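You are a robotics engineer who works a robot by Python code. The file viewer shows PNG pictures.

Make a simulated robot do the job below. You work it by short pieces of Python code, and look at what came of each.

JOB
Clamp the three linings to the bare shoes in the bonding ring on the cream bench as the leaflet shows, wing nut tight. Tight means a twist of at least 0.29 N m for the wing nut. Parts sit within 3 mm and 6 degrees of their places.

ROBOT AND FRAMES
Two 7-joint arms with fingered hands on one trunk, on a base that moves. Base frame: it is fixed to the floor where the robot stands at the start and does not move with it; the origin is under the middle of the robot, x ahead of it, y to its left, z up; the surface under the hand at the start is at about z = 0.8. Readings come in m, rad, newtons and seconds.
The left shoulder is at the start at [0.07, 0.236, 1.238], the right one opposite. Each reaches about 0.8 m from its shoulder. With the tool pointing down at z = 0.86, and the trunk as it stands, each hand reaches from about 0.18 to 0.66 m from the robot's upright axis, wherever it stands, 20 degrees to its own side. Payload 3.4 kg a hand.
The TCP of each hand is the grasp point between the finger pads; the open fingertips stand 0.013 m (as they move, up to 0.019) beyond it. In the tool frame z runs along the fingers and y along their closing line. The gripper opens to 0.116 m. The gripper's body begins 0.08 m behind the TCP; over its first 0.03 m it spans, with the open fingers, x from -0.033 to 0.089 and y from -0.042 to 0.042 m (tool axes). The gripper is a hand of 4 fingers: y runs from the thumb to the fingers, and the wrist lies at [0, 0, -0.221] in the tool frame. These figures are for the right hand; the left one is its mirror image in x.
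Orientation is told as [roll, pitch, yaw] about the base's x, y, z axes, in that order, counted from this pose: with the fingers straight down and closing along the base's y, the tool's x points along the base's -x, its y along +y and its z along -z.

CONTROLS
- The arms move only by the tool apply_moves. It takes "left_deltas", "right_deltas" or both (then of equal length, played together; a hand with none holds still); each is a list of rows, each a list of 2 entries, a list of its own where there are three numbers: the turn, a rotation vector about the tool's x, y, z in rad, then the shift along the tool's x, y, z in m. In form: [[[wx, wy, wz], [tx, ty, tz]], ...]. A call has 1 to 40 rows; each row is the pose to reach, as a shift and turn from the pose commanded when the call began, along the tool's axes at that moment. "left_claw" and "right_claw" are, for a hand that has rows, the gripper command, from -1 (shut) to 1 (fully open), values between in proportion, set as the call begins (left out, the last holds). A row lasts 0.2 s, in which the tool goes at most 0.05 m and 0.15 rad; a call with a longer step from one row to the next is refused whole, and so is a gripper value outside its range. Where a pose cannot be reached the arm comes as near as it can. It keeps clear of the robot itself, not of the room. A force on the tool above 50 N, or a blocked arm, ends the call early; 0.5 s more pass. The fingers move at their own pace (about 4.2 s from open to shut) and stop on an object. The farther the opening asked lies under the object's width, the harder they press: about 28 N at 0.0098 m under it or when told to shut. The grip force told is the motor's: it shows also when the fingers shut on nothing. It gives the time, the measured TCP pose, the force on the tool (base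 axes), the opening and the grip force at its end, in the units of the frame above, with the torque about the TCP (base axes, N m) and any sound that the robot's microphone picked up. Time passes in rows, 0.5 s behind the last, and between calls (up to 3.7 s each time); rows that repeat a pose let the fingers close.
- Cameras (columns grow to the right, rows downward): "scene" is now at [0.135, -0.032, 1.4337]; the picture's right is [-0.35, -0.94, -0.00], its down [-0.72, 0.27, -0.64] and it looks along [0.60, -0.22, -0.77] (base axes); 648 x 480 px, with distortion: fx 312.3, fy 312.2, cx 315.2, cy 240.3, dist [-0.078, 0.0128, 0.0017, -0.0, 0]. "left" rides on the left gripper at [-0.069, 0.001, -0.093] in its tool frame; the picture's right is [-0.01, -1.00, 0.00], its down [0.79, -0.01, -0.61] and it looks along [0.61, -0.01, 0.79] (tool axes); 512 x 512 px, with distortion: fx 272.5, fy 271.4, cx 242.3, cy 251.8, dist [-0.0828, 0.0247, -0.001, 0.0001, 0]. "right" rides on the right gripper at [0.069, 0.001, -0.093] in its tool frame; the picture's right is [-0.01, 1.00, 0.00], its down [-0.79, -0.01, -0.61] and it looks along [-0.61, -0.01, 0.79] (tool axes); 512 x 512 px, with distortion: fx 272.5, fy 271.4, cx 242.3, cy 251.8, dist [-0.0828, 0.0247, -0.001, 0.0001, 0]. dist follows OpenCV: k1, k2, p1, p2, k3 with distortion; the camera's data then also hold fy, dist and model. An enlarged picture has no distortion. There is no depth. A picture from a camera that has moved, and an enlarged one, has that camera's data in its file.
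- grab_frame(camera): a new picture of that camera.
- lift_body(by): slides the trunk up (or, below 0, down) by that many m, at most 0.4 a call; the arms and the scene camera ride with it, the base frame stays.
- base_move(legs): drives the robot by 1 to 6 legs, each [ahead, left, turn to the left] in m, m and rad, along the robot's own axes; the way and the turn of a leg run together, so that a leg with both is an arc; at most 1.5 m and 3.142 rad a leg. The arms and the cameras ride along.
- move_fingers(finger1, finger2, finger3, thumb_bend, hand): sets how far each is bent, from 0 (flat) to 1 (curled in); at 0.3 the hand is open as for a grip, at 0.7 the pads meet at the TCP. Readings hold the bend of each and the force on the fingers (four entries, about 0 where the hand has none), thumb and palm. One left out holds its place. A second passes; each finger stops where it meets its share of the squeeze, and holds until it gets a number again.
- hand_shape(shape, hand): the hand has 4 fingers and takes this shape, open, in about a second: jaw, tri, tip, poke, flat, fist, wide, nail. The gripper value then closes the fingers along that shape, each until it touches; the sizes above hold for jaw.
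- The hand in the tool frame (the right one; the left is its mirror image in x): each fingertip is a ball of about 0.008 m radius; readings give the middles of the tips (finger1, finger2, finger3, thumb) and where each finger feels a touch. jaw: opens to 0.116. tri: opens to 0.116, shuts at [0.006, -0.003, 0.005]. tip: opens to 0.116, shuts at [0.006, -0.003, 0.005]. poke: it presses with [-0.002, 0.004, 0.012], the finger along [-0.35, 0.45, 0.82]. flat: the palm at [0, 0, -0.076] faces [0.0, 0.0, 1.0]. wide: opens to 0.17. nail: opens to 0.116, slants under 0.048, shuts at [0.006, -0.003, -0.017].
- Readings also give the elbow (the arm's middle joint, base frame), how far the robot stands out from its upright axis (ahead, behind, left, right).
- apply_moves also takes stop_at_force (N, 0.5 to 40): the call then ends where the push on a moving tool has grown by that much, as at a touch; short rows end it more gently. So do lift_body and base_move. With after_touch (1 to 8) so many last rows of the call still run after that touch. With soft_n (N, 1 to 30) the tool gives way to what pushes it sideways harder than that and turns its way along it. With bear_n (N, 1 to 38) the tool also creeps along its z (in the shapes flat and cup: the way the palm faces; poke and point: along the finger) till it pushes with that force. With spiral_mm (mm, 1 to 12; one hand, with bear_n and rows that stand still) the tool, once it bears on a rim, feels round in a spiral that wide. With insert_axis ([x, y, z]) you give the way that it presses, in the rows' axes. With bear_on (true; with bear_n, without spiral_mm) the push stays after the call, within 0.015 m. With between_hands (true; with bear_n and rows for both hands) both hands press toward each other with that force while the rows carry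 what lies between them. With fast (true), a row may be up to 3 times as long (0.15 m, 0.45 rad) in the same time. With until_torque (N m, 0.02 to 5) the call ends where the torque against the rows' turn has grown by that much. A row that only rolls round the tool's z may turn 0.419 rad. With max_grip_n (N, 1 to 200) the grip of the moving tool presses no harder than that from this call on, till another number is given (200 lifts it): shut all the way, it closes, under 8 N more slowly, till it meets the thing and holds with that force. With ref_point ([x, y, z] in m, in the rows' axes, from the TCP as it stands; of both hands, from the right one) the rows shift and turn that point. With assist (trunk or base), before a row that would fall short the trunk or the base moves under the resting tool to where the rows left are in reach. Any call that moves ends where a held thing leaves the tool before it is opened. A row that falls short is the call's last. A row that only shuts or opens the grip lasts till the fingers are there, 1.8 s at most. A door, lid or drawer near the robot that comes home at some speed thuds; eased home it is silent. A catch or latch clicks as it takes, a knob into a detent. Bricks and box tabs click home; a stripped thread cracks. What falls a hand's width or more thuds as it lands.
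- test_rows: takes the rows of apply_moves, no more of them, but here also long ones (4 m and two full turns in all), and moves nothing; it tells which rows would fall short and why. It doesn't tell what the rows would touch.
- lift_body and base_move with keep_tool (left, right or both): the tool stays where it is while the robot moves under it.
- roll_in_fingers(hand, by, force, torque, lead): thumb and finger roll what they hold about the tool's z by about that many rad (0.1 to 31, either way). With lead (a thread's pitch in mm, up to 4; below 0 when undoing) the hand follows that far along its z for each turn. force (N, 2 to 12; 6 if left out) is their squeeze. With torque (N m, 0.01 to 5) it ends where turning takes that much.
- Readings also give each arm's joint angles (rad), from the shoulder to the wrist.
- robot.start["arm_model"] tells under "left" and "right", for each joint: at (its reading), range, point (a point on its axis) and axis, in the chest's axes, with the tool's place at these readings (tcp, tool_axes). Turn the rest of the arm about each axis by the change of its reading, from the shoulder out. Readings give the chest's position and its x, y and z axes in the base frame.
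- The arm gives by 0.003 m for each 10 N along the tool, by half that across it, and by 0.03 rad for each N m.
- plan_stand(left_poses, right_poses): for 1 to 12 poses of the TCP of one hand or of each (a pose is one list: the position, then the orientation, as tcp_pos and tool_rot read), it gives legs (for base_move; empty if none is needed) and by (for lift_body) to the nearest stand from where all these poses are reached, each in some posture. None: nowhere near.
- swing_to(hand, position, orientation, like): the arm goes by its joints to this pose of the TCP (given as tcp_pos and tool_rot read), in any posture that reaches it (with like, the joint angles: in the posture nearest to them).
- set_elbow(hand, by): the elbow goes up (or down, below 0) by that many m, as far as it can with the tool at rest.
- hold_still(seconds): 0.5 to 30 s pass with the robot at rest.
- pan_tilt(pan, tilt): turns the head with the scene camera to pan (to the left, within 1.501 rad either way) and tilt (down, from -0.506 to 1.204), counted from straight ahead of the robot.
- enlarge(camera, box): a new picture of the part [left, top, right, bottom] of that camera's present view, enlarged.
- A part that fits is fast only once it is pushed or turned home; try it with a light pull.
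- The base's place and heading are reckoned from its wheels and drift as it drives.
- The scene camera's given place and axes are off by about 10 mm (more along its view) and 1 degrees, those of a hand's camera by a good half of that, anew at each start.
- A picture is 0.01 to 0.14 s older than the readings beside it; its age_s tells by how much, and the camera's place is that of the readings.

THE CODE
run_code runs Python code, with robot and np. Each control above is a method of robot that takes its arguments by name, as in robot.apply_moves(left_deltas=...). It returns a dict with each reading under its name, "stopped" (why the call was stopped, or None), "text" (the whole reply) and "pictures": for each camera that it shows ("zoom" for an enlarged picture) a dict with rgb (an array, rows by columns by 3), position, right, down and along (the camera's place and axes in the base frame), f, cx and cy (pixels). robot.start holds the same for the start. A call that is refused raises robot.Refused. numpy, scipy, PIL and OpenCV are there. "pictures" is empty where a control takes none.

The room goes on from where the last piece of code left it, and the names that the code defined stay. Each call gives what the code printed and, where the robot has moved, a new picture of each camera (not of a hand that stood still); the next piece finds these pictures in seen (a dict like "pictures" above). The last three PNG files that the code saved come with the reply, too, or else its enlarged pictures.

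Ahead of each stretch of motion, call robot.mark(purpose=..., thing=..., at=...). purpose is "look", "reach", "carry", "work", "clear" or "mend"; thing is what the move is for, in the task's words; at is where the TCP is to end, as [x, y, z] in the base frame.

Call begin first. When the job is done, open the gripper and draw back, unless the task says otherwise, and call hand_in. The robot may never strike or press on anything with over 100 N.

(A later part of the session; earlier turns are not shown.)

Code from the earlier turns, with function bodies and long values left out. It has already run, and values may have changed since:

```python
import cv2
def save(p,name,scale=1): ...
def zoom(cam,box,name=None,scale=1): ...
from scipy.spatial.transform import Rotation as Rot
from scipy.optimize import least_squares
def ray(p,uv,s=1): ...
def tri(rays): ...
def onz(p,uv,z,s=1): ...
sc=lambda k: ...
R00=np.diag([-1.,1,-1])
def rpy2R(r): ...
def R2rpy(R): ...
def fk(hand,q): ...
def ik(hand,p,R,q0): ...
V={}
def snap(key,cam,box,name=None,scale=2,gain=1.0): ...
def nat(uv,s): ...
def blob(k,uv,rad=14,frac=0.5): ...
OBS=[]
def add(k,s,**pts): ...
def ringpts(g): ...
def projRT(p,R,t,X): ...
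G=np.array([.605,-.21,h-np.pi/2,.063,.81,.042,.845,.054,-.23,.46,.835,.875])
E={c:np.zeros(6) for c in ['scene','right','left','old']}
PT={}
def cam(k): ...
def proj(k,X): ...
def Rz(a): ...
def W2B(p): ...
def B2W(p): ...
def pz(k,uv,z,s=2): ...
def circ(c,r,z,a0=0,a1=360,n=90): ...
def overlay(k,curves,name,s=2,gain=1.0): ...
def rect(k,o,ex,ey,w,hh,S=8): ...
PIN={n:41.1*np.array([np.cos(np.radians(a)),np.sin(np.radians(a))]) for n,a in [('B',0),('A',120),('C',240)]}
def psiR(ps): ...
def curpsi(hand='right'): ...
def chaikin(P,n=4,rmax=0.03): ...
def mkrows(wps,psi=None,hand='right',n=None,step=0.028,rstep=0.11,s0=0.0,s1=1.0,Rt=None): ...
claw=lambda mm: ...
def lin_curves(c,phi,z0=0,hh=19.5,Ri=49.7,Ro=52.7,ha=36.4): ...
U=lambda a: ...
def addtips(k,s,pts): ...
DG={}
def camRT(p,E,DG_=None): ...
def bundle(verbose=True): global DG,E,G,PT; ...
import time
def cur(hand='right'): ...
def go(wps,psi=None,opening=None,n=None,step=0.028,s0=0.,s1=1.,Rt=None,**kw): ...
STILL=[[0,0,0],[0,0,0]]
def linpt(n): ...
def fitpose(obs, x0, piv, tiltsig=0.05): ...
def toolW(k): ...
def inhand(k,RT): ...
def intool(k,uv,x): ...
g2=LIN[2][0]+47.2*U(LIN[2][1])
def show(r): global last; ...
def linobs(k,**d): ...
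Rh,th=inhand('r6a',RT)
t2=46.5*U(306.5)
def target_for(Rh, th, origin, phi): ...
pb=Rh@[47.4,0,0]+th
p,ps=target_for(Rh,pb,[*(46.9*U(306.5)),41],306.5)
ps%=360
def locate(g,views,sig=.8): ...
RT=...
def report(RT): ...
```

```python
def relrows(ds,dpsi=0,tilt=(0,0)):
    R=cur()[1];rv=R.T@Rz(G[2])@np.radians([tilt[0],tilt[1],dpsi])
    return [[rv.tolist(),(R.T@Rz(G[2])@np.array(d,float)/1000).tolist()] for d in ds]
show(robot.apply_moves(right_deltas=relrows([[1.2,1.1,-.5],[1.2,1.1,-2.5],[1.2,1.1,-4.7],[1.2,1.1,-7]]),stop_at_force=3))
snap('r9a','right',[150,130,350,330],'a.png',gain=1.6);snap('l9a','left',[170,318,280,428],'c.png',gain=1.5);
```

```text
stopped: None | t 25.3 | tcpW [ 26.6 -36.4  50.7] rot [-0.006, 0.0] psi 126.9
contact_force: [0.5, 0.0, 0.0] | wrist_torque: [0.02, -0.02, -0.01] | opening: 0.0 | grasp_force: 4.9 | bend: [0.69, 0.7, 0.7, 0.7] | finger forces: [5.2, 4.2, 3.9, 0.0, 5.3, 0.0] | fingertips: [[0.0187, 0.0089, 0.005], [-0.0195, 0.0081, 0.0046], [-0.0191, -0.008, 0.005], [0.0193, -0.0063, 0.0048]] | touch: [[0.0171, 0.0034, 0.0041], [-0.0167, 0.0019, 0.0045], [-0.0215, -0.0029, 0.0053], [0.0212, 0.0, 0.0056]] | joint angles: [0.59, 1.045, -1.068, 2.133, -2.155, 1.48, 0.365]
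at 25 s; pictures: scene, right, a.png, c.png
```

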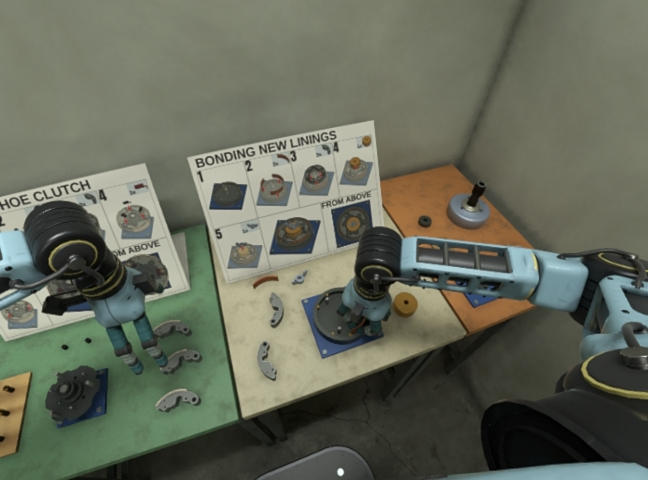

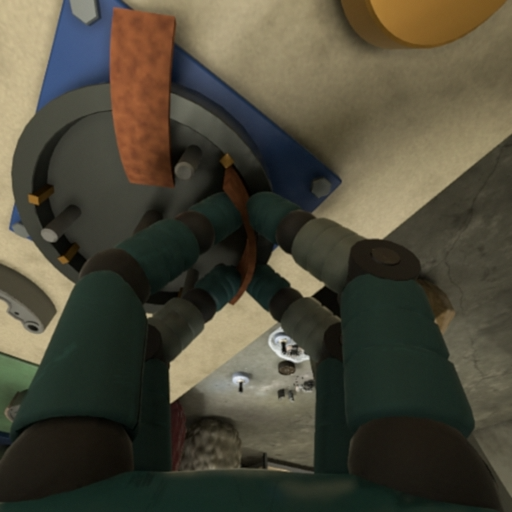

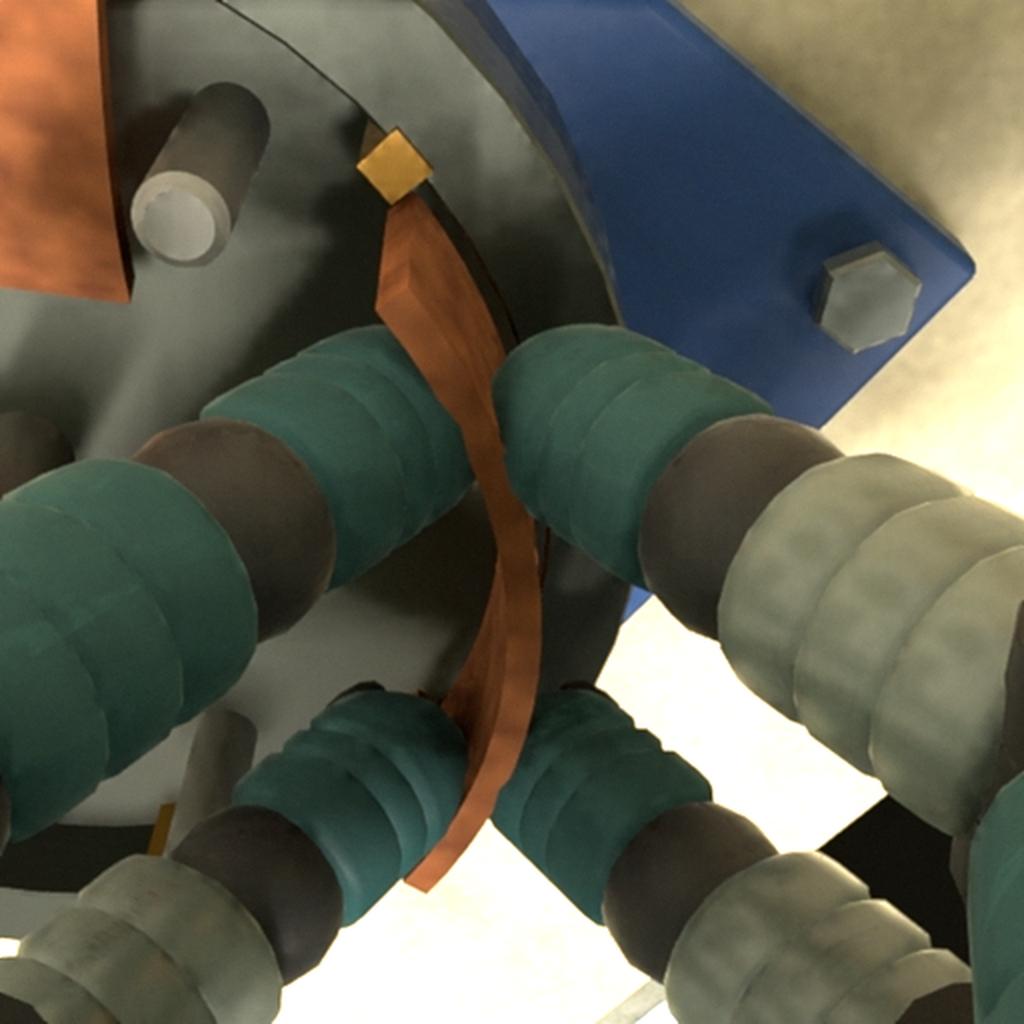

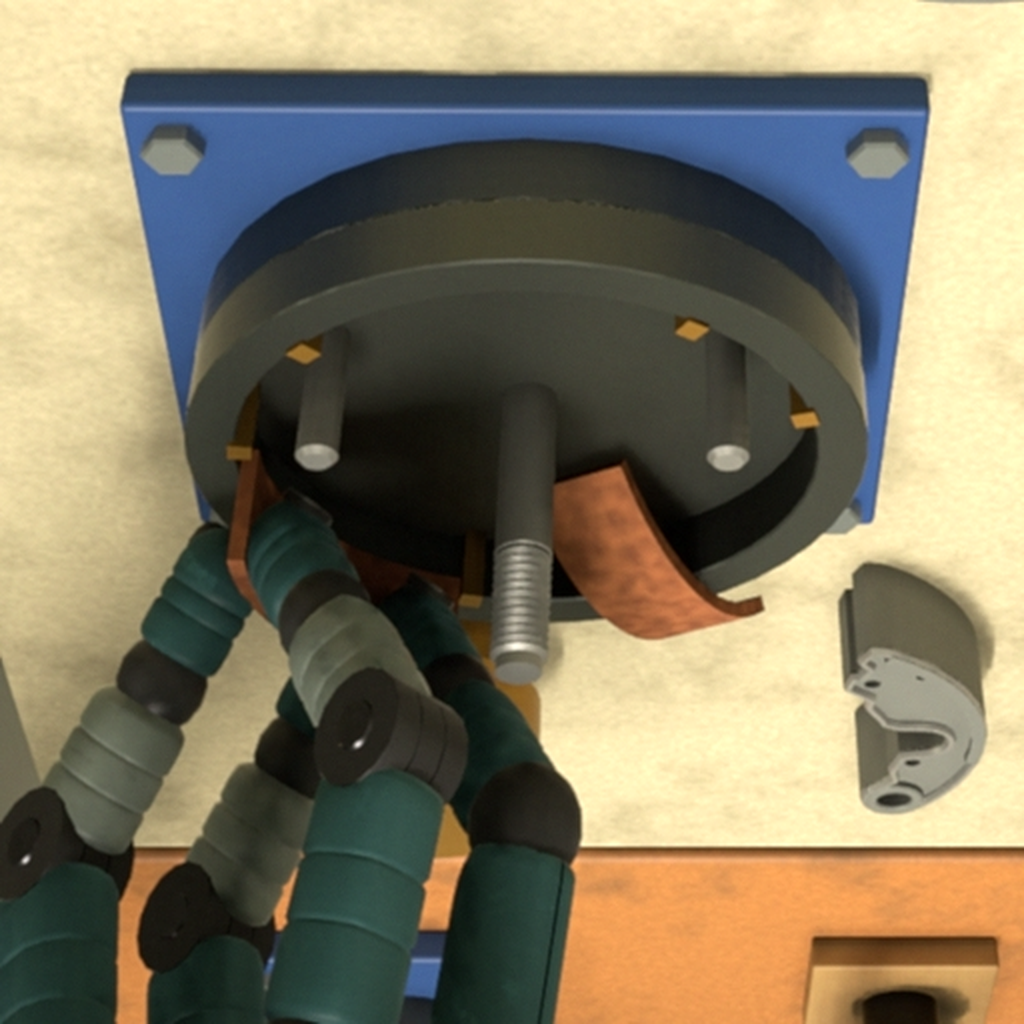

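```python
show(robot.apply_moves(right_deltas=relrows([[.2,-.4,-1.3],[.3,-.7,-2.6]]),stop_at_force=3))
robot.mark(purpose='clear',thing='second lining',at=W2B([26,-37,100]).tolist())
show(robot.apply_moves(right_deltas=[STILL],right_claw=claw(10)))
snap('r10a','right',[150,130,350,330],'a.png',gain=1.6);snap('l10a','left',[170,318,280,428],'c.png',gain=1.5);
```

```text
stopped: None | t 26.1 | tcpW [ 27.4 -39.6  46.3] rot [-0.006, 0.002] psi 126.9
contact_force: [1.9, -0.1, 0.4] | wrist_torque: [-0.03, -0.02, -0.03] | opening: 0.0 | grasp_force: 4.7 | bend: [0.69, 0.7, 0.7, 0.7] | finger forces: [5.2, 4.1, 3.9, 0.1, 5.3, 0.0] | fingertips: [[0.0187, 0.0089, 0.005], [-0.0195, 0.0081, 0.0046], [-0.0191, -0.008, 0.005], [0.0193, -0.0063, 0.0048]] | touch: [[0.017, 0.003, 0.0045], [-0.0175, 0.002, 0.0048], [-0.022, -0.0022, 0.0044], [0.0202, -0.0003, 0.0055]] | joint angles: [0.583, 1.049, -1.073, 2.131, -2.162, 1.47, 0.365]
stopped: None | t 27.2 | tcpW [ 27.6 -39.7  46.3] rot [-0.006, 0.002] psi 126.9
contact_force: [0.1, 0.5, 0.6] | mean force: [0.07, -0.02, 0.27] | wrist_torque: [0.02, -0.01, 0.04] | opening: 0.0098 | grasp_force: 0.0 | bend: [0.66, 0.66, 0.66, 0.67] | finger forces: [0.1, 0.0, 0.0, 0.1, 0.0, 0.1] | fingertips: [[0.0196, 0.0141, 0.0049], [-0.0187, 0.0142, 0.0051], [-0.0187, -0.0142, 0.0053], [0.0191, -0.0139, 0.0052]] | joint angles: [0.583, 1.049, -1.073, 2.131, -2.162, 1.47, 0.365]
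at 27 s; pictures: scene, right, a.png, c.png
```

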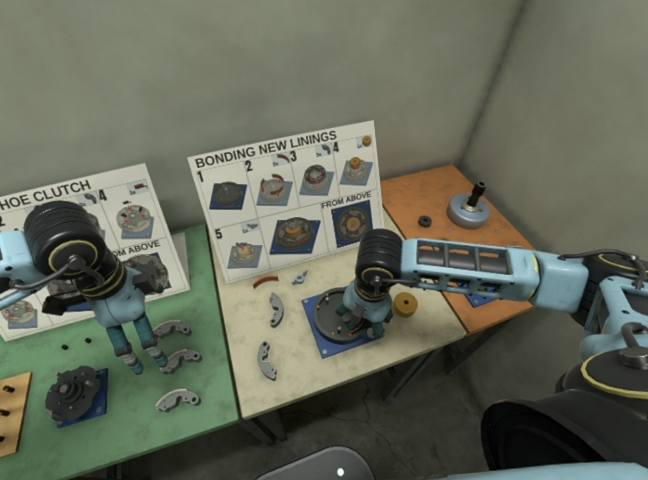

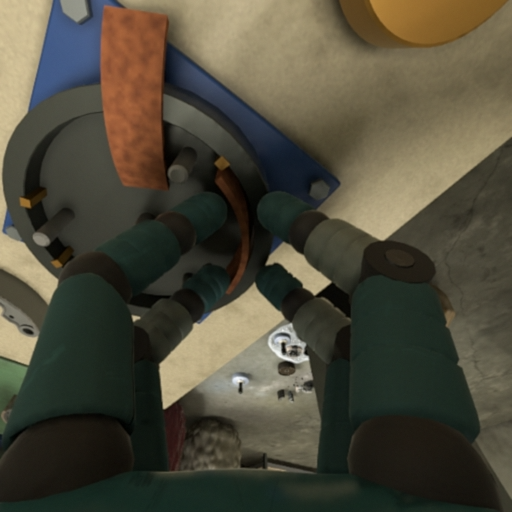

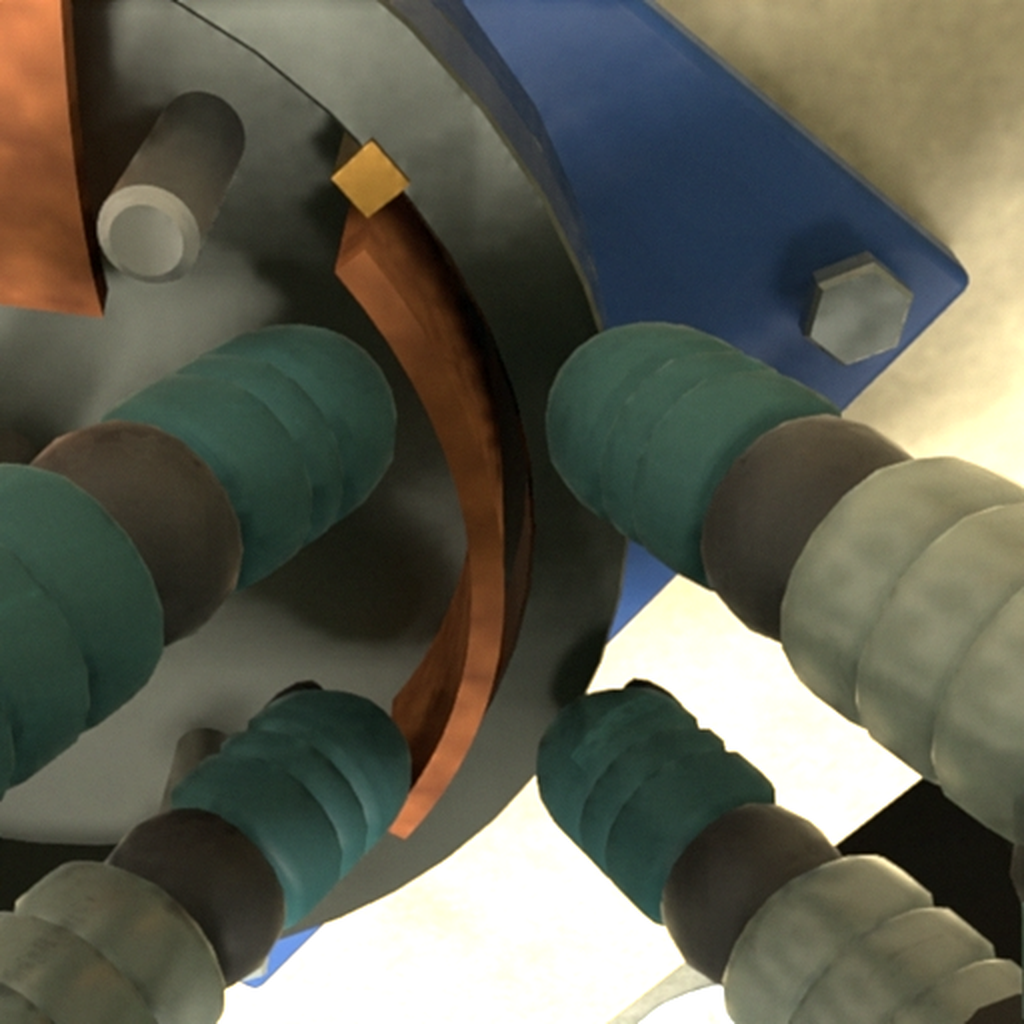

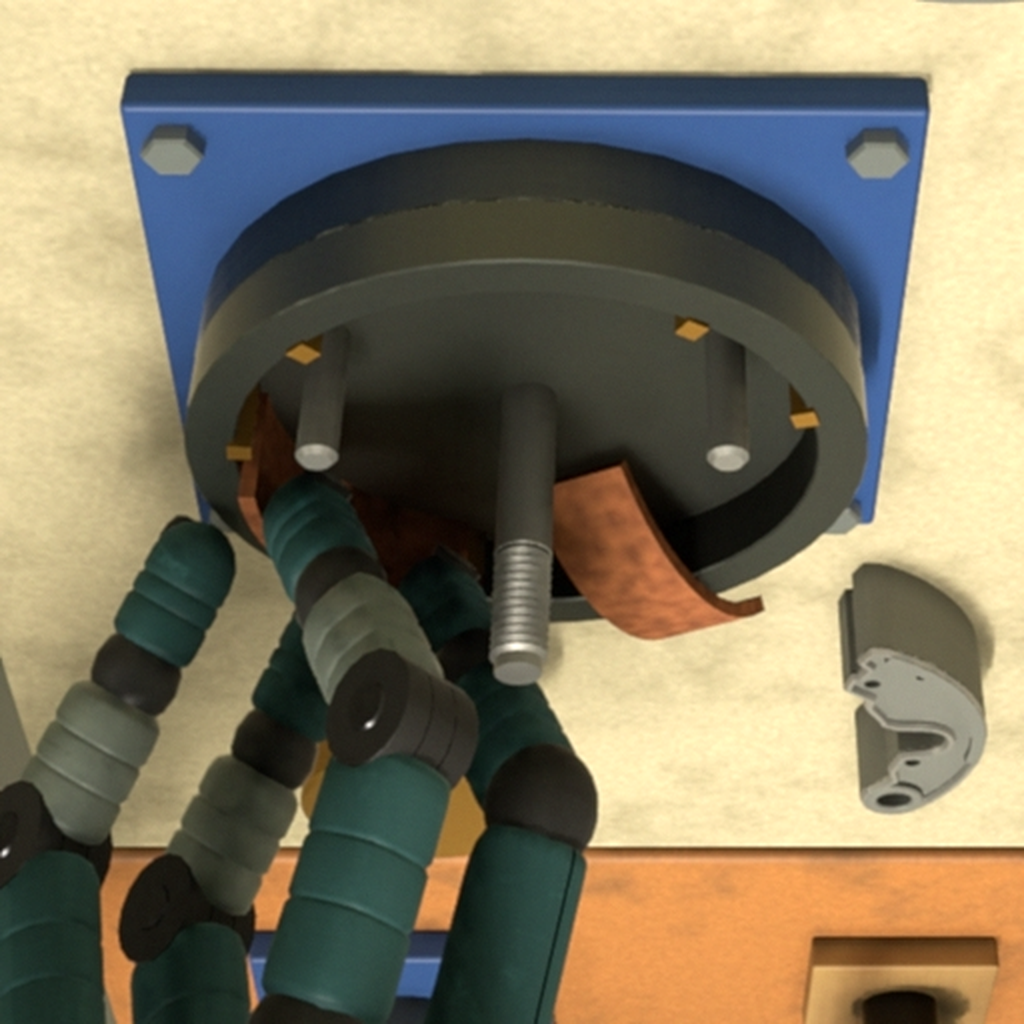

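```python
Xc=np.array([B2W(PT[n]) for n in ['X1','X2','X3','X4']]);cen=Xc.mean(0);uu=(Xc[2]+Xc[3]-Xc[0]-Xc[1]);uu[2]=0;uu/=np.linalg.norm(uu);vv=np.array([uu[1],-uu[0],0]);ez=np.array([0,0,1.])
print(cen,np.degrees(np.arctan2(uu[1],uu[0])))
CONE=B2W(PT['cone'])
def box2(a,b): return np.hypot(np.maximum(a,0),np.maximum(b,0))+np.minimum(np.maximum(a,b),0)
STOPA=[-13.2,26.3,106.8,146.3,226.8,266.3]
def sd_stop(P,a):
    Q=P@Rz(np.radians(a));return box2(box2(abs(Q[:,0]-52)-2,abs(Q[:,1])-2),P[:,2]-35.3)
RS2=Rz(np.radians(26.3))
def sd_s2(P):
    Q=P@RS2;return box2(box2(abs(Q[:,0]-52)-2,abs(Q[:,1])-2),P[:,2]-35.3)
cyl=lambda c,r,zt:(lambda P:box2(np.hypot(P[:,0]-c[0],P[:,1]-c[1])-r,P[:,2]-zt))
ENV={'floor':cyl((0,0),62,22.2),'wall':lambda P:box2(abs(np.hypot(P[:,0],P[:,1])-57.4)-4.6,P[:,2]-34.2),'s2':sd_s2,'pinB':cyl(PIN['B'],3.5,46.1),'stud':cyl((0,0),5,72.4),'plate':lambda P:box2(box2(abs(P[:,0])-70,abs(P[:,1])-70),P[:,2]-11),'table':lambda P:P[:,2]-2.2}
ENV2={**ENV,'cone':cyl(CONE,25.3,36.3),'s1':lambda P:sd_stop(P,-13.2),'bolt':cyl((61,61),5,14),'shoe3':cyl((117,79),13,22.3),'pinA':cyl(PIN['A'],3.5,46.1),'pinC':cyl(PIN['C'],3.5,46.1)}
def finger(x,yt):
    s=np.sign(yt);b=np.array([32,-84.]);t=np.array([abs(yt),5.]);d=np.linalg.norm(t-b);e=(t-b)/d;a=(45.1**2-53**2+d*d)/(2*d);k=b+a*e+np.sqrt(max(45.1**2-a*a,0))*np.array([e[1],-e[0]])
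    return [np.array([x,s*q[0],q[1]]) for q in (t,k,b)]
def handspheres(sep,sep2=None):
    o=[]
    for x,sp in ((19,sep),(-19,sep if sep2 is None else sep2)):
        for s in (1,-1):
            t,k,b=finger(x,s*sp/2)
            o+=[np.r_[t+(k-t)*a,8+1.2*a] for a in np.linspace(0,.85,12)]+[np.r_[k,12]]+[np.r_[k+(b-k)*a,11] for a in np.linspace(.2,1,5)]
    return np.array(o)
def Rtool(ps,beta=0,gam=0):
    # beta>0 leans the wrist toward the tool's +y side; gam>0 raises the +x side
    return Rz(np.pi/2+np.radians(ps))@R00@Rot.from_euler('y',np.radians(gam)).as_matrix()@Rot.from_euler('x',np.radians(beta)).as_matrix()
def clear(p,R,sep,env=ENV2,sep2=None):
    S=handspheres(sep,sep2);C=S[:,:3]@R.T+p;return {n:round(float((f(C)-S[:,3]).min()),1) for n,f in env.items() if (f(C)-S[:,3]).min()<8}
print(Rtool(119,25,10)[:,2],Rtool(119,25,10)[:,0])
for ps in (105,112,119,130):
  for beta in (25,35,45):
    R=Rtool(ps,beta);o=[]
    for v in (21,9):
        br=cen+21.5*uu+v*vv;br[2]=22;o.append(clear(br-R@[-19,22,5],R,44))
    print(ps,beta,o)
```

```text
[46.5301 22.6927 27.9904] 28.823451352589895
[-0.0672  0.4459 -0.8925] [0.8613 0.4774 0.1736]
105 25 [{'floor': 6.9, 'wall': 6.9, 'plate': 4.3, 'cone': 0.1}, {'floor': 4.0, 'wall': 3.7, 'plate': 3.0, 'cone': 5.9}]
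105 35 [{'floor': 6.9, 'wall': 6.9, 'plate': 4.3, 'cone': -6.1}, {'floor': 3.9, 'wall': 3.7, 'plate': 3.0, 'cone': -2.6}]
105 45 [{'floor': 6.9, 'wall': 6.9, 'plate': 4.3, 'cone': -11.6}, {'floor': 3.8, 'wall': 3.7, 'plate': 3.0, 'cone': -11.3}]
112 25 [{'floor': 6.9, 'wall': 6.9, 'plate': 4.3, 'cone': 2.0}, {'floor': 4.1, 'wall': 4.1, 'plate': 3.0, 'cone': 6.6}]
112 35 [{'floor': 6.9, 'wall': 6.9, 'plate': 4.3, 'cone': -4.9}, {'floor': 4.1, 'wall': 4.1, 'plate': 3.0, 'cone': -2.4}]
112 45 [{'floor': 6.9, 'wall': 6.9, 'plate': 4.3, 'cone': -11.3}, {'floor': 4.1, 'wall': 4.1, 'plate': 3.0, 'cone': -11.3}]
119 25 [{'floor': 6.9, 'wall': 6.4, 'plate': 4.3, 'cone': 4.3}, {'floor': 4.1, 'wall': 4.1, 'plate': 3.0}]
119 35 [{'floor': 6.9, 'wall': 6.9, 'plate': 4.3, 'cone': -3.1}, {'floor': 4.1, 'wall': 4.1, 'plate': 3.0, 'cone': -0.8}]
119 45 [{'floor': 6.9, 'wall': 6.9, 'plate': 4.3, 'cone': -11.3}, {'floor': 4.1, 'wall': 4.1, 'plate': 3.0, 'cone': -9.1}]
130 25 [{'floor': 6.9, 'wall': 0.3, 'plate': 4.3, 'cone': 7.0}, {'floor': 4.1, 'wall': 3.1, 'plate': 3.0}]
130 35 [{'floor': 6.9, 'wall': 6.1, 'plate': 4.3, 'cone': -1.9}, {'floor': 4.1, 'wall': 4.1, 'plate': 3.0, 'cone': 5.9}]
130 45 [{'floor': 6.9, 'wall': 6.9, 'plate': 4.3, 'cone': -10.9}, {'floor': 4.1, 'wall': 4.1, 'plate': 3.0, 'cone': 0.2}]
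at 27 s; pictures: none, as the robot has not moved
```

```python
def linmesh():
    a=np.radians(np.linspace(-36.1,36.1,37));o=[]
    for r in (49.8,52.5):
        for z in np.linspace(0,19.8,11): o.append(np.c_[r*np.cos(a),r*np.sin(a),np.full(len(a),z)])
    return np.vstack(o)
LM=linmesh();COM=LM.mean(0);LMc=LM-COM;MASS=7.
IB=MASS*((LMc**2).sum(1).mean()*np.eye(3)-LMc.T@LMc/len(LMc));IBi=np.linalg.inv(IB)
RL0=np.c_[ez,-uu,np.cross(ez,-uu)];PL0=np.r_[cen[:2],35.3-49.8+COM[0]]
def sd_cap(P,a,b,r0,r1):
    ab=b-a;t=np.clip((P-a)@ab/(ab@ab),0,1);D=P-a-t[:,None]*ab;n=np.sqrt((D*D).sum(1));return n-r0-(r1-r0)*t,D/n[:,None],t
def cr(a,b): return np.stack([a[...,1]*b[...,2]-a[...,2]*b[...,1],a[...,2]*b[...,0]-a[...,0]*b[...,2],a[...,0]*b[...,1]-a[...,1]*b[...,0]],-1)
def simulate(traj,T,mu=.5,muf=1.,R=None,p=None,env=ENV,log=None):
    R=RL0.copy() if R is None else R.copy();p=PL0.copy() if p is None else p.copy();v=np.zeros(3);w=np.zeros(3);dt=4e-4;sub=10;k=1.5e5;c=1.2e2
    fs=list(env.values());nf=len(traj(0));A=np.zeros((len(fs)+nf,len(LM),3));rec=[]
    for it in range(int(T/dt/sub)):
        t=it*dt*sub;P=LMc@R.T+p;I=[];O=[];N=[];D=[];VV=[];MU=[]
        for j,f in enumerate(fs):
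            d=f(P);i=np.nonzero(d<.6)[0]
            if len(i):
                Q=P[i];g=(f((Q[None]+.01*np.eye(3)[:,None]).reshape(-1,3)).reshape(3,-1)-d[i]).T;g/=np.linalg.norm(g,axis=1)[:,None]+1e-12
                I.append(i);O.append(np.full(len(i),j));N.append(g);D.append(d[i]-(g*Q).sum(1));VV.append(np.zeros((len(i),3)));MU.append(np.full(len(i),mu))
        F0,F1=traj(t),traj(t+dt*sub)
        for j,((a,b),(a1,b1)) in enumerate(zip(F0,F1)):
            d,g,s=sd_cap(P,a,b,8,9.3);i=np.nonzero(d<.6)[0]
            if len(i):
                I.append(i);O.append(np.full(len(i),len(fs)+j));N.append(g[i]);D.append(d[i]-(g[i]*P[i]).sum(1));VV.append(((a1-a)*(1-s[i,None])+(b1-b)*s[i,None])/dt/sub);MU.append(np.full(len(i),muf))
        if not I:
            v=v+[0,0,-9810*dt*sub];p=p+v*dt*sub;R=cv2.Rodrigues(w*dt*sub)[0]@R;A[:]=0;continue
        I,O,N,D,VV,MU=map(np.concatenate,(I,O,N,D,VV,MU));a=A[O,I];A[:]=0;M=LMc[I];Ii=R@IBi@R.T;vn0=(VV*N).sum(1)
        for s in range(sub):
            r=M@R.T;d=((r+p)*N).sum(1)+D-vn0*s*dt;vr=v+cr(w,r)-VV;vn=(vr*N).sum(1);on=d<0;cc=min(c,2500/max(1,on.sum()))
            fn=np.maximum(-k*d-cc*vn,0)*on;vt=vr-vn[:,None]*N;a=a+vt*dt;a-=(a*N).sum(1)[:,None]*N
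            ft=-k*a-cc*vt;m=np.sqrt((ft*ft).sum(1))+1e-9;sc_=np.minimum(1,MU*fn/m)[:,None];ft*=sc_;a=np.where(sc_<1,-ft/k,a)
            F=fn[:,None]*N+ft;v=v+(F.sum(0)/MASS+[0,0,-9810])*dt;w=w+Ii@cr(r,F).sum(0)*dt;w*=1-3*dt;p=p+v*dt;R=cv2.Rodrigues(w*dt)[0]@R
        if it%50==0: rec.append((t,R.copy(),p.copy()))
    return R,p,rec
def keytraj(keys,xs=(-19,)):
    # keys: (t, tcp, (psi,beta,gam), y of + tip, y of - tip)
    K=np.array([np.r_[k[0],k[1],k[2],k[3],k[4]] for k in keys])
    def st(t):
        q=np.array([np.interp(t,K[:,0],K[:,j]) for j in range(1,9)]);return q[:3],RtoolF(*q[3:6]),q[6],q[7]
    def tr(t):
        p,R,yp,ym=st(t);return [[R@q+p for q in finger(x,y)[:2]] for x in xs for y in (yp,ym)]
    tr.st=st;return tr
def RtoolF(ps,b,g):
    ps,b,g=np.radians([ps+90,b,g]);c,s=np.cos,np.sin
    return np.array([[c(ps),-s(ps),0],[s(ps),c(ps),0],[0,0,1]])@R00@np.array([[c(g),0,s(g)],[0,1,0],[-s(g),0,c(g)]])@np.array([[1,0,0],[0,c(b),-s(b)],[0,s(b),c(b)]])
def scoop(ps=115,beta=25,gam=0,u=20.5,v=10,z=22,lift=8,sep=44,err=(0,0,0),back=0):
    R=RtoolF(ps,beta,gam);at=lambda v,z,sp:np.r_[(cen+u*uu+v*vv)[:2],z]-R@[-19,sp/2,5]+err;o=(ps,beta,gam)
    return keytraj([(0,at(19,z,sep),o,sep/2,-sep/2),(.5,at(v,z,sep),o,sep/2,-sep/2),(1,at(v-back,z+lift,sep),o,sep/2,-sep/2),(2,at(v-back,z+lift,sep),o,8.3,-8.3)])
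def verdict(tr,R,p,T=2,x=-19):
    q,Rt_,_,_=tr.st(T);m=R.T@(Rt_@[x,0,5]+q-p)+COM;up=R[:,2]*np.sign(R[2,2]);hh=m[2] if R[2,2]>0 else 19.8-m[2]
    return 'r %.1f ang %.0f h %.1f up(tool) %s'%(np.hypot(m[0],m[1]),np.degrees(np.arctan2(m[1],m[0])),hh,(Rt_.T@up).round(2))
t0=time.time()
for lift in (4,8,12):
    for mu,muf in ((.4,1.),(.9,1.4)):
        tr=scoop(lift=lift);R,p,rec=simulate(tr,2.1,mu,muf);print(lift,mu,verdict(tr,R,p),[int(np.degrees(np.arcsin(abs(r[1][2,2])))) for r in rec])
print(time.time()-t0)
```

```text
4 0.4 r 55.9 ang -23 h -1.0 up(tool) [-0.46 -0.83  0.3 ] [0, 4, 4, 3, 0, 2, 1, 4, 3, 5, 3]
4 0.9 r 51.1 ang -19 h 11.8 up(tool) [ 0.74  0.08 -0.67] [0, 4, 4, 1, 0, 6, 6, 6, 7, 20, 34]
8 0.4 r 55.5 ang -19 h 21.5 up(tool) [ 0.5   0.75 -0.43] [0, 4, 4, 0, 6, 5, 4, 5, 5, 5, 3]
8 0.9 r 55.5 ang -19 h 21.5 up(tool) [ 0.5   0.75 -0.43] [0, 4, 4, 0, 7, 6, 4, 5, 5, 5, 3]
12 0.4 r 58.5 ang -19 h 21.7 up(tool) [ 0.55  0.72 -0.43] [0, 4, 4, 1, 10, 4, 4, 4, 4, 5, 5]
12 0.9 r 58.3 ang -18 h 21.6 up(tool) [ 0.5   0.74 -0.46] [0, 4, 4, 1, 11, 8, 5, 5, 5, 5, 6]
8.25507926940918
at 27 s; pictures: none, as the robot has not moved
```

```python
import os;print(os.cpu_count())
def pinch(ps=119,beta=30,gam=0,u=20.5,v=0,z=33,sep=46,err=(0,0,0),lift=0):
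    R=RtoolF(ps,beta,gam);c=np.r_[(cen+u*uu+v*vv)[:2],z]-R@[-19,0,5]+err;o=(ps,beta,gam)
    return keytraj([(0,c,o,sep/2,-sep/2),(1.1,c+[0,0,lift],o,8.3,-8.3),(1.4,c+[0,0,lift+12],o,8.3,-8.3)])
t0=time.time()
for beta in (28,40,55):
  for v,z,lift in ((0,32,0),(0,32,6),(3,33,3),(-3,32,3)):
    for mu,muf in ((.5,1.),(.9,1.4)):
        tr=pinch(beta=beta,v=v,z=z,lift=lift,sep=40 if beta<45 else 32);R,p,rec=simulate(tr,1.5,mu,muf);print(beta,v,z,lift,mu,verdict(tr,R,p),[int(np.degrees(np.arcsin(abs(r[1][2,2])))) for r in rec])
print(time.time()-t0)
```

```text
2
28 0 32 0 0.5 r 49.1 ang -21 h -3.2 up(tool) [-0.32  0.45 -0.83] [0, 4, 7, 16, 26, 35, 33, 31]
28 0 32 0 0.9 r 49.1 ang -22 h -3.2 up(tool) [-0.32  0.45 -0.83] [0, 4, 7, 16, 26, 35, 33, 31]
28 0 32 6 0.5 r 51.1 ang -22 h 8.9 up(tool) [-0.09 -0.02 -1.  ] [0, 4, 7, 15, 26, 46, 61, 62]
28 0 32 6 0.9 r 51.1 ang -22 h 9.0 up(tool) [-0.09 -0.02 -1.  ] [0, 4, 7, 15, 26, 45, 61, 62]
28 3 33 3 0.5 r 63.0 ang -17 h 21.3 up(tool) [ 0.22  0.81 -0.54] [0, 2, 5, 8, 7, 3, 2, 5]
28 3 33 3 0.9 r 63.0 ang -17 h 21.3 up(tool) [ 0.23  0.81 -0.54] [0, 2, 5, 8, 8, 3, 2, 5]
28 -3 32 3 0.5 r 51.1 ang -23 h 4.9 up(tool) [-0.09 -0.01 -1.  ] [0, 3, 5, 16, 27, 48, 63, 62]
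28 -3 32 3 0.9 r 51.1 ang -23 h 4.5 up(tool) [-0.09 -0.01 -1.  ] [0, 4, 4, 16, 27, 49, 63, 62]
40 0 32 0 0.5 r 51.1 ang -23 h 4.6 up(tool) [-0.01 -0.05 -1.  ] [0, 4, 0, 8, 20, 39, 52, 52]
40 0 32 0 0.9 r 51.1 ang -23 h 5.1 up(tool) [ 0.   -0.05 -1.  ] [0, 4, 0, 8, 18, 37, 52, 52]
40 0 32 6 0.5 r 64.6 ang -16 h 23.2 up(tool) [ 0.29  0.67 -0.68] [0, 4, 3, 5, 9, 11, 5, 4]
40 0 32 6 0.9 r 51.1 ang -22 h 15.2 up(tool) [-0.06 -0.01 -1.  ] [0, 4, 3, 6, 11, 24, 40, 50]
40 3 33 3 0.5 r 51.1 ang -23 h 12.7 up(tool) [-0.1  -0.01 -0.99] [0, 4, 3, 3, 12, 27, 41, 50]
40 3 33 3 0.9 r 51.1 ang -23 h 12.7 up(tool) [-0.1  -0.01 -0.99] [0, 4, 3, 3, 12, 27, 41, 50]
40 -3 32 3 0.5 r 51.1 ang -23 h 7.2 up(tool) [-0.04 -0.03 -1.  ] [0, 4, 3, 6, 15, 33, 53, 51]
40 -3 32 3 0.9 r 51.1 ang -23 h 7.1 up(tool) [-0.04 -0.03 -1.  ] [0, 4, 3, 7, 15, 33, 53, 51]
55 0 32 0 0.5 r 51.1 ang -23 h 8.5 up(tool) [-0.05  0.   -1.  ] [0, 3, 1, 3, 10, 19, 27, 34]
55 0 32 0 0.9 r 51.1 ang -23 h 8.5 up(tool) [-0.05  0.   -1.  ] [0, 3, 1, 3, 10, 19, 27, 34]
55 0 32 6 0.5 r 51.1 ang -21 h 13.2 up(tool) [-0.05 -0.   -1.  ] [0, 4, 3, 2, 12, 19, 32, 34]
55 0 32 6 0.9 r 51.1 ang -21 h 13.0 up(tool) [-0.06 -0.   -1.  ] [0, 4, 3, 2, 12, 20, 33, 34]
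55 3 33 3 0.5 r 51.1 ang -22 h 14.4 up(tool) [-0.03  0.01 -1.  ] [0, 4, 4, 0, 9, 16, 28, 34]
55 3 33 3 0.9 r 51.1 ang -22 h 14.3 up(tool) [-0.03  0.01 -1.  ] [0, 4, 4, 0, 9, 16, 28, 34]
55 -3 32 3 0.5 r 51.1 ang -23 h 6.9 up(tool) [-0.07  0.01 -1.  ] [0, 4, 3, 2, 11, 23, 34, 34]
55 -3 32 3 0.9 r 51.1 ang -23 h 7.0 up(tool) [-0.07  0.01 -1.  ] [0, 4, 3, 2, 11, 23, 34, 34]
20.669196367263794
at 27 s; pictures: none, as the robot has not moved
```

```python
rng=np.random.default_rng(0)
LP0=LMc@RL0.T+PL0
def pinch2(P,e0=np.zeros(3),e1=np.zeros(3),sep=42):
    ps,beta,gam,u,dy,dz,ly,lz=P;R=RtoolF(ps,beta,gam);o=(ps,beta,gam)
    c=np.r_[(cen+u*uu)[:2],35.3-49.8+np.sqrt(51.15**2-u*u)]+R@[19,dy,dz-5];c1=c+R@[0,ly,lz]+e1
    return keytraj([(0,c+e0,o,sep/2,-sep/2),(1.,c1,o,8.3,-8.3),(1.25,c1+[0,0,14],o,8.3,-8.3)])
def score(P,e0,e1,mu,muf):
    tr=pinch2(P,e0,e1);R,p,_=simulate(tr,1.3,mu,muf);q,Rt_,_,_=tr.st(2);m=R.T@(Rt_@[-19,0,5]+q-p)+COM;hh=m[2] if R[2,2]>0 else 19.8-m[2]
    ok=abs(np.hypot(m[0],m[1])-51.1)<.6 and abs((Rt_.T@R[:,2])[2])>.9
    return round(hh,1) if ok else None
def feas(P):
    tr=pinch2(P);mn=9
    for t in (0,1):
        q,R,yp,_=tr.st(t);cl=clear(q,R,2*yp);mn=min([mn]+list(cl.values()))
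    g=min(sd_cap(LP0,a,b,8,9.3)[0].min() for a,b in tr(0));return mn,round(g,1)
ER=[(rng.normal(0,.6,3),rng.normal(0,1.1,3),mu,muf) for mu,muf in [(.4,.9),(.9,1.5),(.6,1.2),(.4,1.5)]*4]
RES=[];t0=time.time()
while time.time()-t0<100:
    P=rng.uniform([102,28,-5,18.5,-2,-3,-3,-5],[132,42,18,20.5,2,3,2,1]);f=feas(P)
    if f[0]<2 or f[1]<1: continue
    sc=[]
    for e in ER[:6]:
        sc.append(score(P,*e))
        if sc[-1] is None or not 3<sc[-1]<17: break
    RES.append((P,f,sc))
for P,f,sc in RES: print(P.round(1),f,sc)
```

```text
3  32.2   2.   19.4  -0.8  -1.9  -2.   -2.7] (2.4, np.float64(2.1)) [None]
[116.1  33.1  11.4  20.1  -1.5  -2.8  -0.8   1. ] (2.4, np.float64(1.8)) [None]
[117.7  29.1  10.2  20.2  -0.9  -0.2  -1.6  -3.9] (2.2, np.float64(2.2)) [np.float64(10.5), np.float64(7.8), np.float64(5.9), np.float64(11.4), np.float64(7.6), np.float64(9.7)]
[112.6  31.5   5.7  20.4  -1.1  -2.5   1.8  -1.2] (2.2, np.float64(2.7)) [None]
[114.1  31.8  11.   20.4  -1.7   0.5  -0.3   0.1] (2.5, np.float64(1.9)) [np.float64(4.6), None]
[125.4  35.3   9.   19.3  -0.1  -1.9   1.1  -3.5] (2.3, np.float64(2.1)) [None]
[115.2  28.3  11.5  20.5   1.4  -0.    0.6  -3.1] (2.1, np.float64(2.1)) [np.float64(3.2), None]
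[119.5  29.4   6.5  20.   -1.4   2.6  -2.7  -0.3] (2.0, np.float64(2.3)) [None]
[113.6  32.1  14.5  20.1   0.4  -0.7   0.9  -4.1] (2.1, np.float64(3.3)) [np.float64(8.3), np.float64(6.0), np.float64(3.4), np.float64(9.0), np.float64(6.4), np.float64(7.9)]
[114.7  32.2   9.5  20.3  -0.1  -1.7  -0.3  -1.4] (2.4, np.float64(3.3)) [np.float64(9.7), np.float64(7.5), np.float64(5.9), np.float64(10.3), np.float64(7.8), np.float64(9.1)]
[117.6  33.9  16.3  20.4   0.2  -1.4  -1.8  -3.8] (2.6, np.float64(2.7)) [None]
[119.2  29.3  11.6  20.4   0.9   0.6  -1.6  -2.9] (2.0, np.float64(2.2)) [None]
[114.9  32.1  13.2  20.4   0.3   0.7  -0.1  -1.4] (2.0, np.float64(3.2)) [None]
[130.4  28.   -2.8  18.9   0.6   0.   -2.9  -3.1] (2.1, np.float64(2.3)) [np.float64(6.1), np.float64(4.2), None]
[124.   30.1  -2.2  19.2  -1.5  -2.8  -2.5  -4.5] (2.8, np.float64(1.6)) [None]
[126.3  32.    6.8  19.9   0.8   0.9  -1.8  -4.8] (2.3, np.float64(2.1)) [np.float64(5.6), np.float64(3.2), None]
[118.5  31.    8.5  19.8  -1.5   2.   -0.7  -2.8] (2.0, np.float64(2.1)) [np.float64(3.7), None]
[131.5  30.    5.3  18.8  -0.2  -2.7  -2.9  -2. ] (2.4, np.float64(1.6)) [None]
[112.4  33.3  10.5  20.4   1.2  -0.9  -2.7   0.8] (2.2, np.float64(3.2)) [np.float64(6.4), np.float64(4.3), None]
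[129.5  29.5  -3.1  19.4  -1.   -1.   -1.   -3.8] (3.3, np.float64(1.5)) [None]
[128.8  33.9   6.4  19.8   0.3  -2.4  -0.   -3.3] (2.9, np.float64(2.2)) [None]
[124.7  32.3   4.2  20.3  -1.8  -0.1   1.4  -1.7] (2.1, np.float64(1.1)) [np.float64(6.4), np.float64(4.5), None]
[127.8  32.1   6.6  18.7   1.5  -2.8  -2.3  -3. ] (2.8, np.float64(2.7)) [None]
[131.7  33.   10.4  20.2   0.2  -2.9  -1.8  -1.3] (2.0, np.float64(1.4)) [None]
[122.   34.    8.7  20.2  -0.8  -2.4  -1.   -2.3] (3.1, np.float64(1.9)) [None]
[117.9  28.7   4.3  20.2   0.   -2.4  -0.2  -2.7] (2.8, np.float64(3.3)) [None]
[126.3  33.1  10.1  19.   -1.   -2.7  -2.6  -4. ] (2.0, np.float64(1.2)) [None]
[123.   30.7   0.4  18.6   1.2  -2.7  -0.8  -1.4] (2.0, np.float64(3.6)) [None]
[120.7  28.8  16.6  20.3  -0.3  -2.2  -1.2  -2.6] (2.0, np.float64(2.2)) [None]
[118.   31.7   6.5  20.4   0.9  -2.2   0.5   0.1] (2.2, np.float64(3.5)) [np.float64(9.9), np.float64(6.7), np.float64(4.4), np.float64(10.2), np.float64(7.1), np.float64(8.4)]
[126.1  31.9   8.4  20.4  -0.9  -0.9  -1.5  -4.5] (3.5, np.float64(1.2)) [None]
[112.6  29.7   5.1  20.4   1.8  -1.5  -2.3  -3. ] (2.0, np.float64(2.8)) [np.float64(11.0), np.float64(8.4), np.float64(6.8), np.float64(11.5), np.float64(9.4), np.float64(10.1)]
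[120.7  34.8  10.8  20.2   1.2  -2.6   1.1  -3.3] (2.5, np.float64(3.2)) [None]
[113.9  32.1  14.7  20.4  -0.7   1.    1.1  -3.1] (2.0, np.float64(2.6)) [np.float64(3.1), None]
[114.5  32.2  10.9  20.1  -1.3   0.5   0.5  -3.7] (2.1, np.float64(2.3)) [np.float64(7.8), np.float64(6.1), np.float64(3.8), np.float64(8.4), np.float64(6.7), np.float64(7.8)]
[114.   33.9  14.2  20.2   2.   -2.   -2.8  -1.7] (2.2, np.float64(2.5)) [np.float64(9.6), np.float64(7.1), np.float64(5.1), np.float64(9.5), np.float64(7.3), np.float64(9.2)]
[131.   33.1   3.   19.    1.9  -2.6  -2.8  -1.9] (2.4, np.float64(2.4)) [None]
[122.5  30.6   5.   19.9  -0.9  -1.6   0.4  -4.7] (3.2, np.float64(2.0)) [None]
[125.4  29.7  14.1  19.5   0.7  -2.6  -0.3  -3.5] (2.0, np.float64(2.4)) [None]
[116.5  31.   10.6  20.4  -1.6   1.1  -0.6   0.5] (2.3, np.float64(1.9)) [None]
[130.1  30.1   5.9  19.4   1.5  -0.9  -2.1  -4.1] (2.3, np.float64(1.4)) [np.float64(7.3), np.float64(4.9), np.float64(2.8)]
[122.   31.2   5.9  20.1   0.6  -0.7  -2.9  -3.1] (2.8, np.float64(3.0)) [np.float64(9.4), np.float64(7.1), np.float64(5.2), np.float64(10.0), np.float64(7.3), np.float64(9.1)]
[130.9  34.1  10.7  20.5   0.2  -3.   -1.5  -4.3] (2.3, np.float64(1.4)) [None]
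[119.8  30.3   8.7  20.4  -1.5  -2.8  -1.2  -1.1] (2.7, np.float64(1.5)) [None]
[121.8  31.5   2.1  19.8  -0.9  -2.3  -1.6  -3.7] (2.6, np.float64(2.2)) [None]
[126.1  28.3   4.2  20.1  -0.3  -2.2  -0.8  -2.6] (3.0, np.float64(2.1)) [None]
[117.3  30.3  15.9  20.3   0.   -1.9  -2.   -1.1] (2.0, np.float64(2.8)) [np.float64(9.3), np.float64(5.8), np.float64(4.2), np.float64(8.7), np.float64(6.1), np.float64(8.3)]
[119.7  34.2  10.5  20.5  -0.7  -0.4  -1.8  -2. ] (2.7, np.float64(2.1)) [np.float64(8.7), np.float64(5.9), np.float64(4.2), np.float64(9.5), np.float64(6.6), np.float64(8.3)]
[127.4  30.5   8.1  20.4   0.7   0.1  -1.4  -3.6] (2.0, np.float64(2.0)) [np.float64(5.2), np.float64(-0.2)]
[113.5  29.9  11.3  20.   -1.1   1.   -0.1  -1. ] (2.1, np.float64(2.6)) [None]
[119.2  29.2  -0.6  19.8  -1.5  -1.2  -2.   -4.7] (2.3, np.float64(2.0)) [None]
[112.5  33.   12.6  20.4   0.2  -1.9   0.1  -4.2] (2.0, np.float64(3.6)) [None]
[131.8  28.3   1.2  20.3  -0.    0.7   1.4  -4.3] (2.1, np.float64(1.7)) [np.float64(4.1), None]
[126.5  35.1  11.   20.3  -0.3  -2.6   1.   -4.6] (3.4, np.float64(1.6)) [None]
[114.3  34.   10.9  20.3  -0.8  -2.7  -0.7   0.8] (2.4, np.float64(2.6)) [None]
[124.   34.4   5.8  19.5  -0.6  -2.5   0.2  -2.1] (2.5, np.float64(2.2)) [None]
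[122.8  32.   13.6  20.4  -0.5  -0.2  -2.9  -2.3] (2.0, np.float64(1.6)) [np.float64(7.1), np.float64(4.5), np.float64(0.6)]
[119.3  32.7   4.2  19.6  -0.8  -2.9   1.7  -2.3] (2.6, np.float64(2.5)) [None]
[118.   30.8  11.1  20.4  -1.   -2.7   0.2  -1.1] (2.6, np.float64(2.1)) [None]
[126.1  31.2  -1.4  19.2  -1.9  -2.8   1.    0.4] (2.0, np.float64(1.0)) [None]
[124.3  36.2  14.   19.3   1.6  -1.5  -2.2  -4.9] (2.8, np.float64(2.1)) [None]
[120.9  29.3  13.7  20.2   0.3  -1.7  -1.6  -2.3] (2.0, np.float64(2.7)) [np.float64(9.2), np.float64(6.2), np.float64(3.8), None]
[114.8  29.4  13.3  20.3  -1.2   2.2  -1.1  -1.4] (2.4, np.float64(2.3)) [None]
[120.   38.2  15.7  20.3   1.2  -2.5  -2.9  -0.8] (2.2, np.float64(3.1)) [None]
[121.3  40.3  15.5  20.1  -1.3  -2.9  -2.   -2.3] (2.3, np.float64(1.1)) [None]
[114.1  28.1   9.6  20.1   0.7  -0.1  -0.4  -1.2] (2.2, np.float64(3.0)) [None]
[130.3  31.9   4.4  20.3   1.8  -1.3   0.5  -4.2] (2.6, np.float64(1.5)) [None]
[124.9  37.2  11.7  19.2  -0.   -2.3  -1.5  -3.8] (2.6, np.float64(2.1)) [None]
[124.3  29.8   0.4  20.    1.   -2.4  -2.9  -0.6] (3.0, np.float64(3.3)) [None]
[124.2  38.7  17.3  19.2   0.1  -2.5  -1.2  -2.9] (2.0, np.float64(1.7)) [None]
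[127.5  30.7   6.1  19.4  -0.9  -2.5   0.3  -5. ] (3.6, np.float64(1.3)) [None]
[121.6  34.9   8.1  19.5   0.9  -2.8  -1.4  -1.3] (2.4, np.float64(3.7)) [None]
[115.2  36.    9.4  20.5  -1.2  -1.4  -2.4  -2.4] (2.0, np.float64(2.3)) [None]
[130.9  28.5  -1.7  19.5  -1.2   0.4   0.5  -3.6] (2.0, np.float64(1.1)) [np.float64(6.4), np.float64(3.9), None]
[127.   35.8  12.8  20.2   0.4  -2.8   0.1  -2.5] (2.2, np.float64(1.9)) [None]
[122.5  29.2   6.4  20.1  -0.1  -1.    1.9  -3.3] (2.3, np.float64(2.5)) [np.float64(10.3), np.float64(6.0), np.float64(4.0), np.float64(8.9), np.float64(6.4), np.float64(8.2)]
[117.4  29.    2.2  19.8   0.9  -1.8  -0.1  -0.8] (2.3, np.float64(3.5)) [np.float64(9.5), np.float64(7.2), np.float64(4.9), np.float64(10.3), np.float64(7.4), np.float64(8.5)]
[117.3  31.5  10.7  20.2   0.8  -0.4  -2.6   0.8] (2.0, np.float64(2.8)) [None]
[119.8  30.5   7.2  20.5   0.5  -1.8  -0.5  -2. ] (2.8, np.float64(3.4)) [np.float64(10.3), np.float64(7.6), np.float64(5.3), np.float64(12.1), np.float64(7.8), np.float64(8.7)]
at 27 s; pictures: none, as the robot has not moved
```

```python
def val(h): return 0 if h is None else float(np.clip(min(h-1,18.8-h)/3,0,1))
mean=np.array([116,31,8,20.6,.6,-1.3,-1.2,-2.3]);sd=np.array([3,2.5,4,.5,1,.8,2,1.2]);HIST=[]
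def cem(T=100):
    global mean,sd
    t0=time.time();out=[];er=[]
    for i in range(4):
        a,b=rng.normal(0,.8,3),rng.normal(0,1.3,3);er+=[(a,b,.4,1.+.1*i),(-a,-b,.8,1.4-.1*i)]
    while time.time()-t0<T:
        P=mean+sd*rng.normal(size=8);f=feas(P)
        if f[0]<2 or f[1]<1.5: continue
        s=0;bad=0
        for e in er:
            v_=val(score(P,*e));s+=v_;bad+=v_==0
            if bad>=3: break
        out.append((s,P))
    out.sort(key=lambda x:-x[0]);HIST.append(out);el=np.array([o[1] for o in out[:5]]);mean=el.mean(0);sd=.6*sd+.4*el.std(0)
    print([round(o[0],1) for o in out],mean.round(1),sd.round(1))
cem(110)
```

```text
[7.8, 7.0, 7.0, 7.0, 7.0, 7.0, 7.0, 7.0, 7.0, 7.0, 7.0, 7.0, 7.0, 6.7, 6.6, 6.4, 6.0, 6.0, 6.0, 5.8, 4.4, 3.0, 3.0, 3.0, 0, 0] [116.2  31.    7.2  20.7   0.6  -1.   -0.   -2.4] [2.4 2.2 3.2 0.4 0.9 0.7 2.  0.9]
at 27 s; pictures: none, as the robot has not moved
```

```python
cem(110)
```

```text
[8.0, 8.0, 7.9, 7.8, 7.8, 7.0, 6.0, 6.0, 6.0, 5.7, 5.7, 5.0, 5.0, 5.0, 3.0, 2.0, 2.0, 2.0, 2.0, 2.0, 0, 0] [115.2  30.    6.6  21.    0.8  -1.1   0.3  -1.9] [2.1 2.2 2.7 0.4 0.9 0.5 1.5 0.8]
at 27 s; pictures: none, as the robot has not moved
```

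```python
print(mean,feas(mean))
for e0 in (-3,-2,-1,0,1,2,3):
    R=RtoolF(*mean[:3]);print(e0,[str(score(mean,R@[0,0,e0],R@[0,0,e1],.6,1.2)) for e1 in (-5,-3,-1.5,0,1.5,3,5)])
for ey in (-3,3): print('y',ey,[str(score(mean,R@[0,ey*.6,e1],R@[0,ey,e1],.6,1.2)) for e1 in (-2,-1,0,1,2)])
for ex in (-2,2): print('x',ex,[str(score(mean,R@[ex,0,e1],R@[ex,0,e1],.6,1.2)) for e1 in (-2,-1,0,1,2)])
```

```text
[115.2167  29.9888   6.6082  20.9726   0.7666  -1.1006   0.2819  -1.8789] (3.1, np.float64(3.3))
-3 ['None', 'None', 'None', 'None', 'None', 'None', 'None']
-2 ['None', 'None', 'None', 'None', 'None', 'None', 'None']
-1 ['None', 'None', '10.6', '8.9', '8.3', '7.8', '5.1']
0 ['None', '10.4', '8.9', '8.0', '6.7', 'None', 'None']
1 ['12.0', '9.0', '7.1', '4.7', 'None', 'None', 'None']
2 ['9.8', '7.3', '5.0', 'None', 'None', 'None', 'None']
3 ['8.0', '5.7', '3.5', 'None', 'None', 'None', 'None']
y -3 ['None', 'None', '9.6', '7.6', '3.4']
y 3 ['None', '10.1', '6.1', 'None', 'None']
x -2 ['9.3', '6.8', 'None', 'None', 'None']
x 2 ['None', 'None', '10.7', '8.5', '4.3']
at 27 s; pictures: none, as the robot has not moved
```

```python
PP=mean.copy();PP[5]+=1.3;PP[7]-=4.3
q0,RW,_,_=pinch2(PP).st(0);print(q0,feas(PP))
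pre=q0-22*RW[:,2];OFF=np.zeros(6)
def checkrows(rows,sep,env=ENV2,pts=None):
    p0,R0_=cur();mn={}
    for rv,d in rows:
        p=B2W(p0+R0_@d);R=Rz(-G[2])@R0_@Rot.from_rotvec(rv).as_matrix()
        for n,c in clear(p,R,sep,env).items(): mn[n]=min(c,mn.get(n,99))
        if pts is not None:
            S=handspheres(sep);C=S[:,:3]@R.T+p;mn['pts']=min(mn.get('pts',99),round(float((np.linalg.norm(C[:,None]-pts[None],axis=2)-S[:,3:]).min()),1))
    return mn
rows=mkrows([[29,-40,78],q0-48*RW[:,2],pre],PP[0],Rt=Rz(G[2])@RW,n=10,s0=.25,s1=.9)
print(checkrows(rows,42,pts=LP0));print(robot.test_rows(right_deltas=rows)['text'])
```

```text
[82.8917 37.8884 38.0888] (2.9, np.float64(3.0))
{'pinB': 4.4, 'stud': 7.8, 'pts': 12.4}
every row is in reach
right fingertips at the last pose, as now bent (base frame): [[0.59, -0.328, 0.849], [0.587, -0.291, 0.845], [0.611, -0.287, 0.859], [0.614, -0.325, 0.863]]
at 27 s; pictures: scene
```

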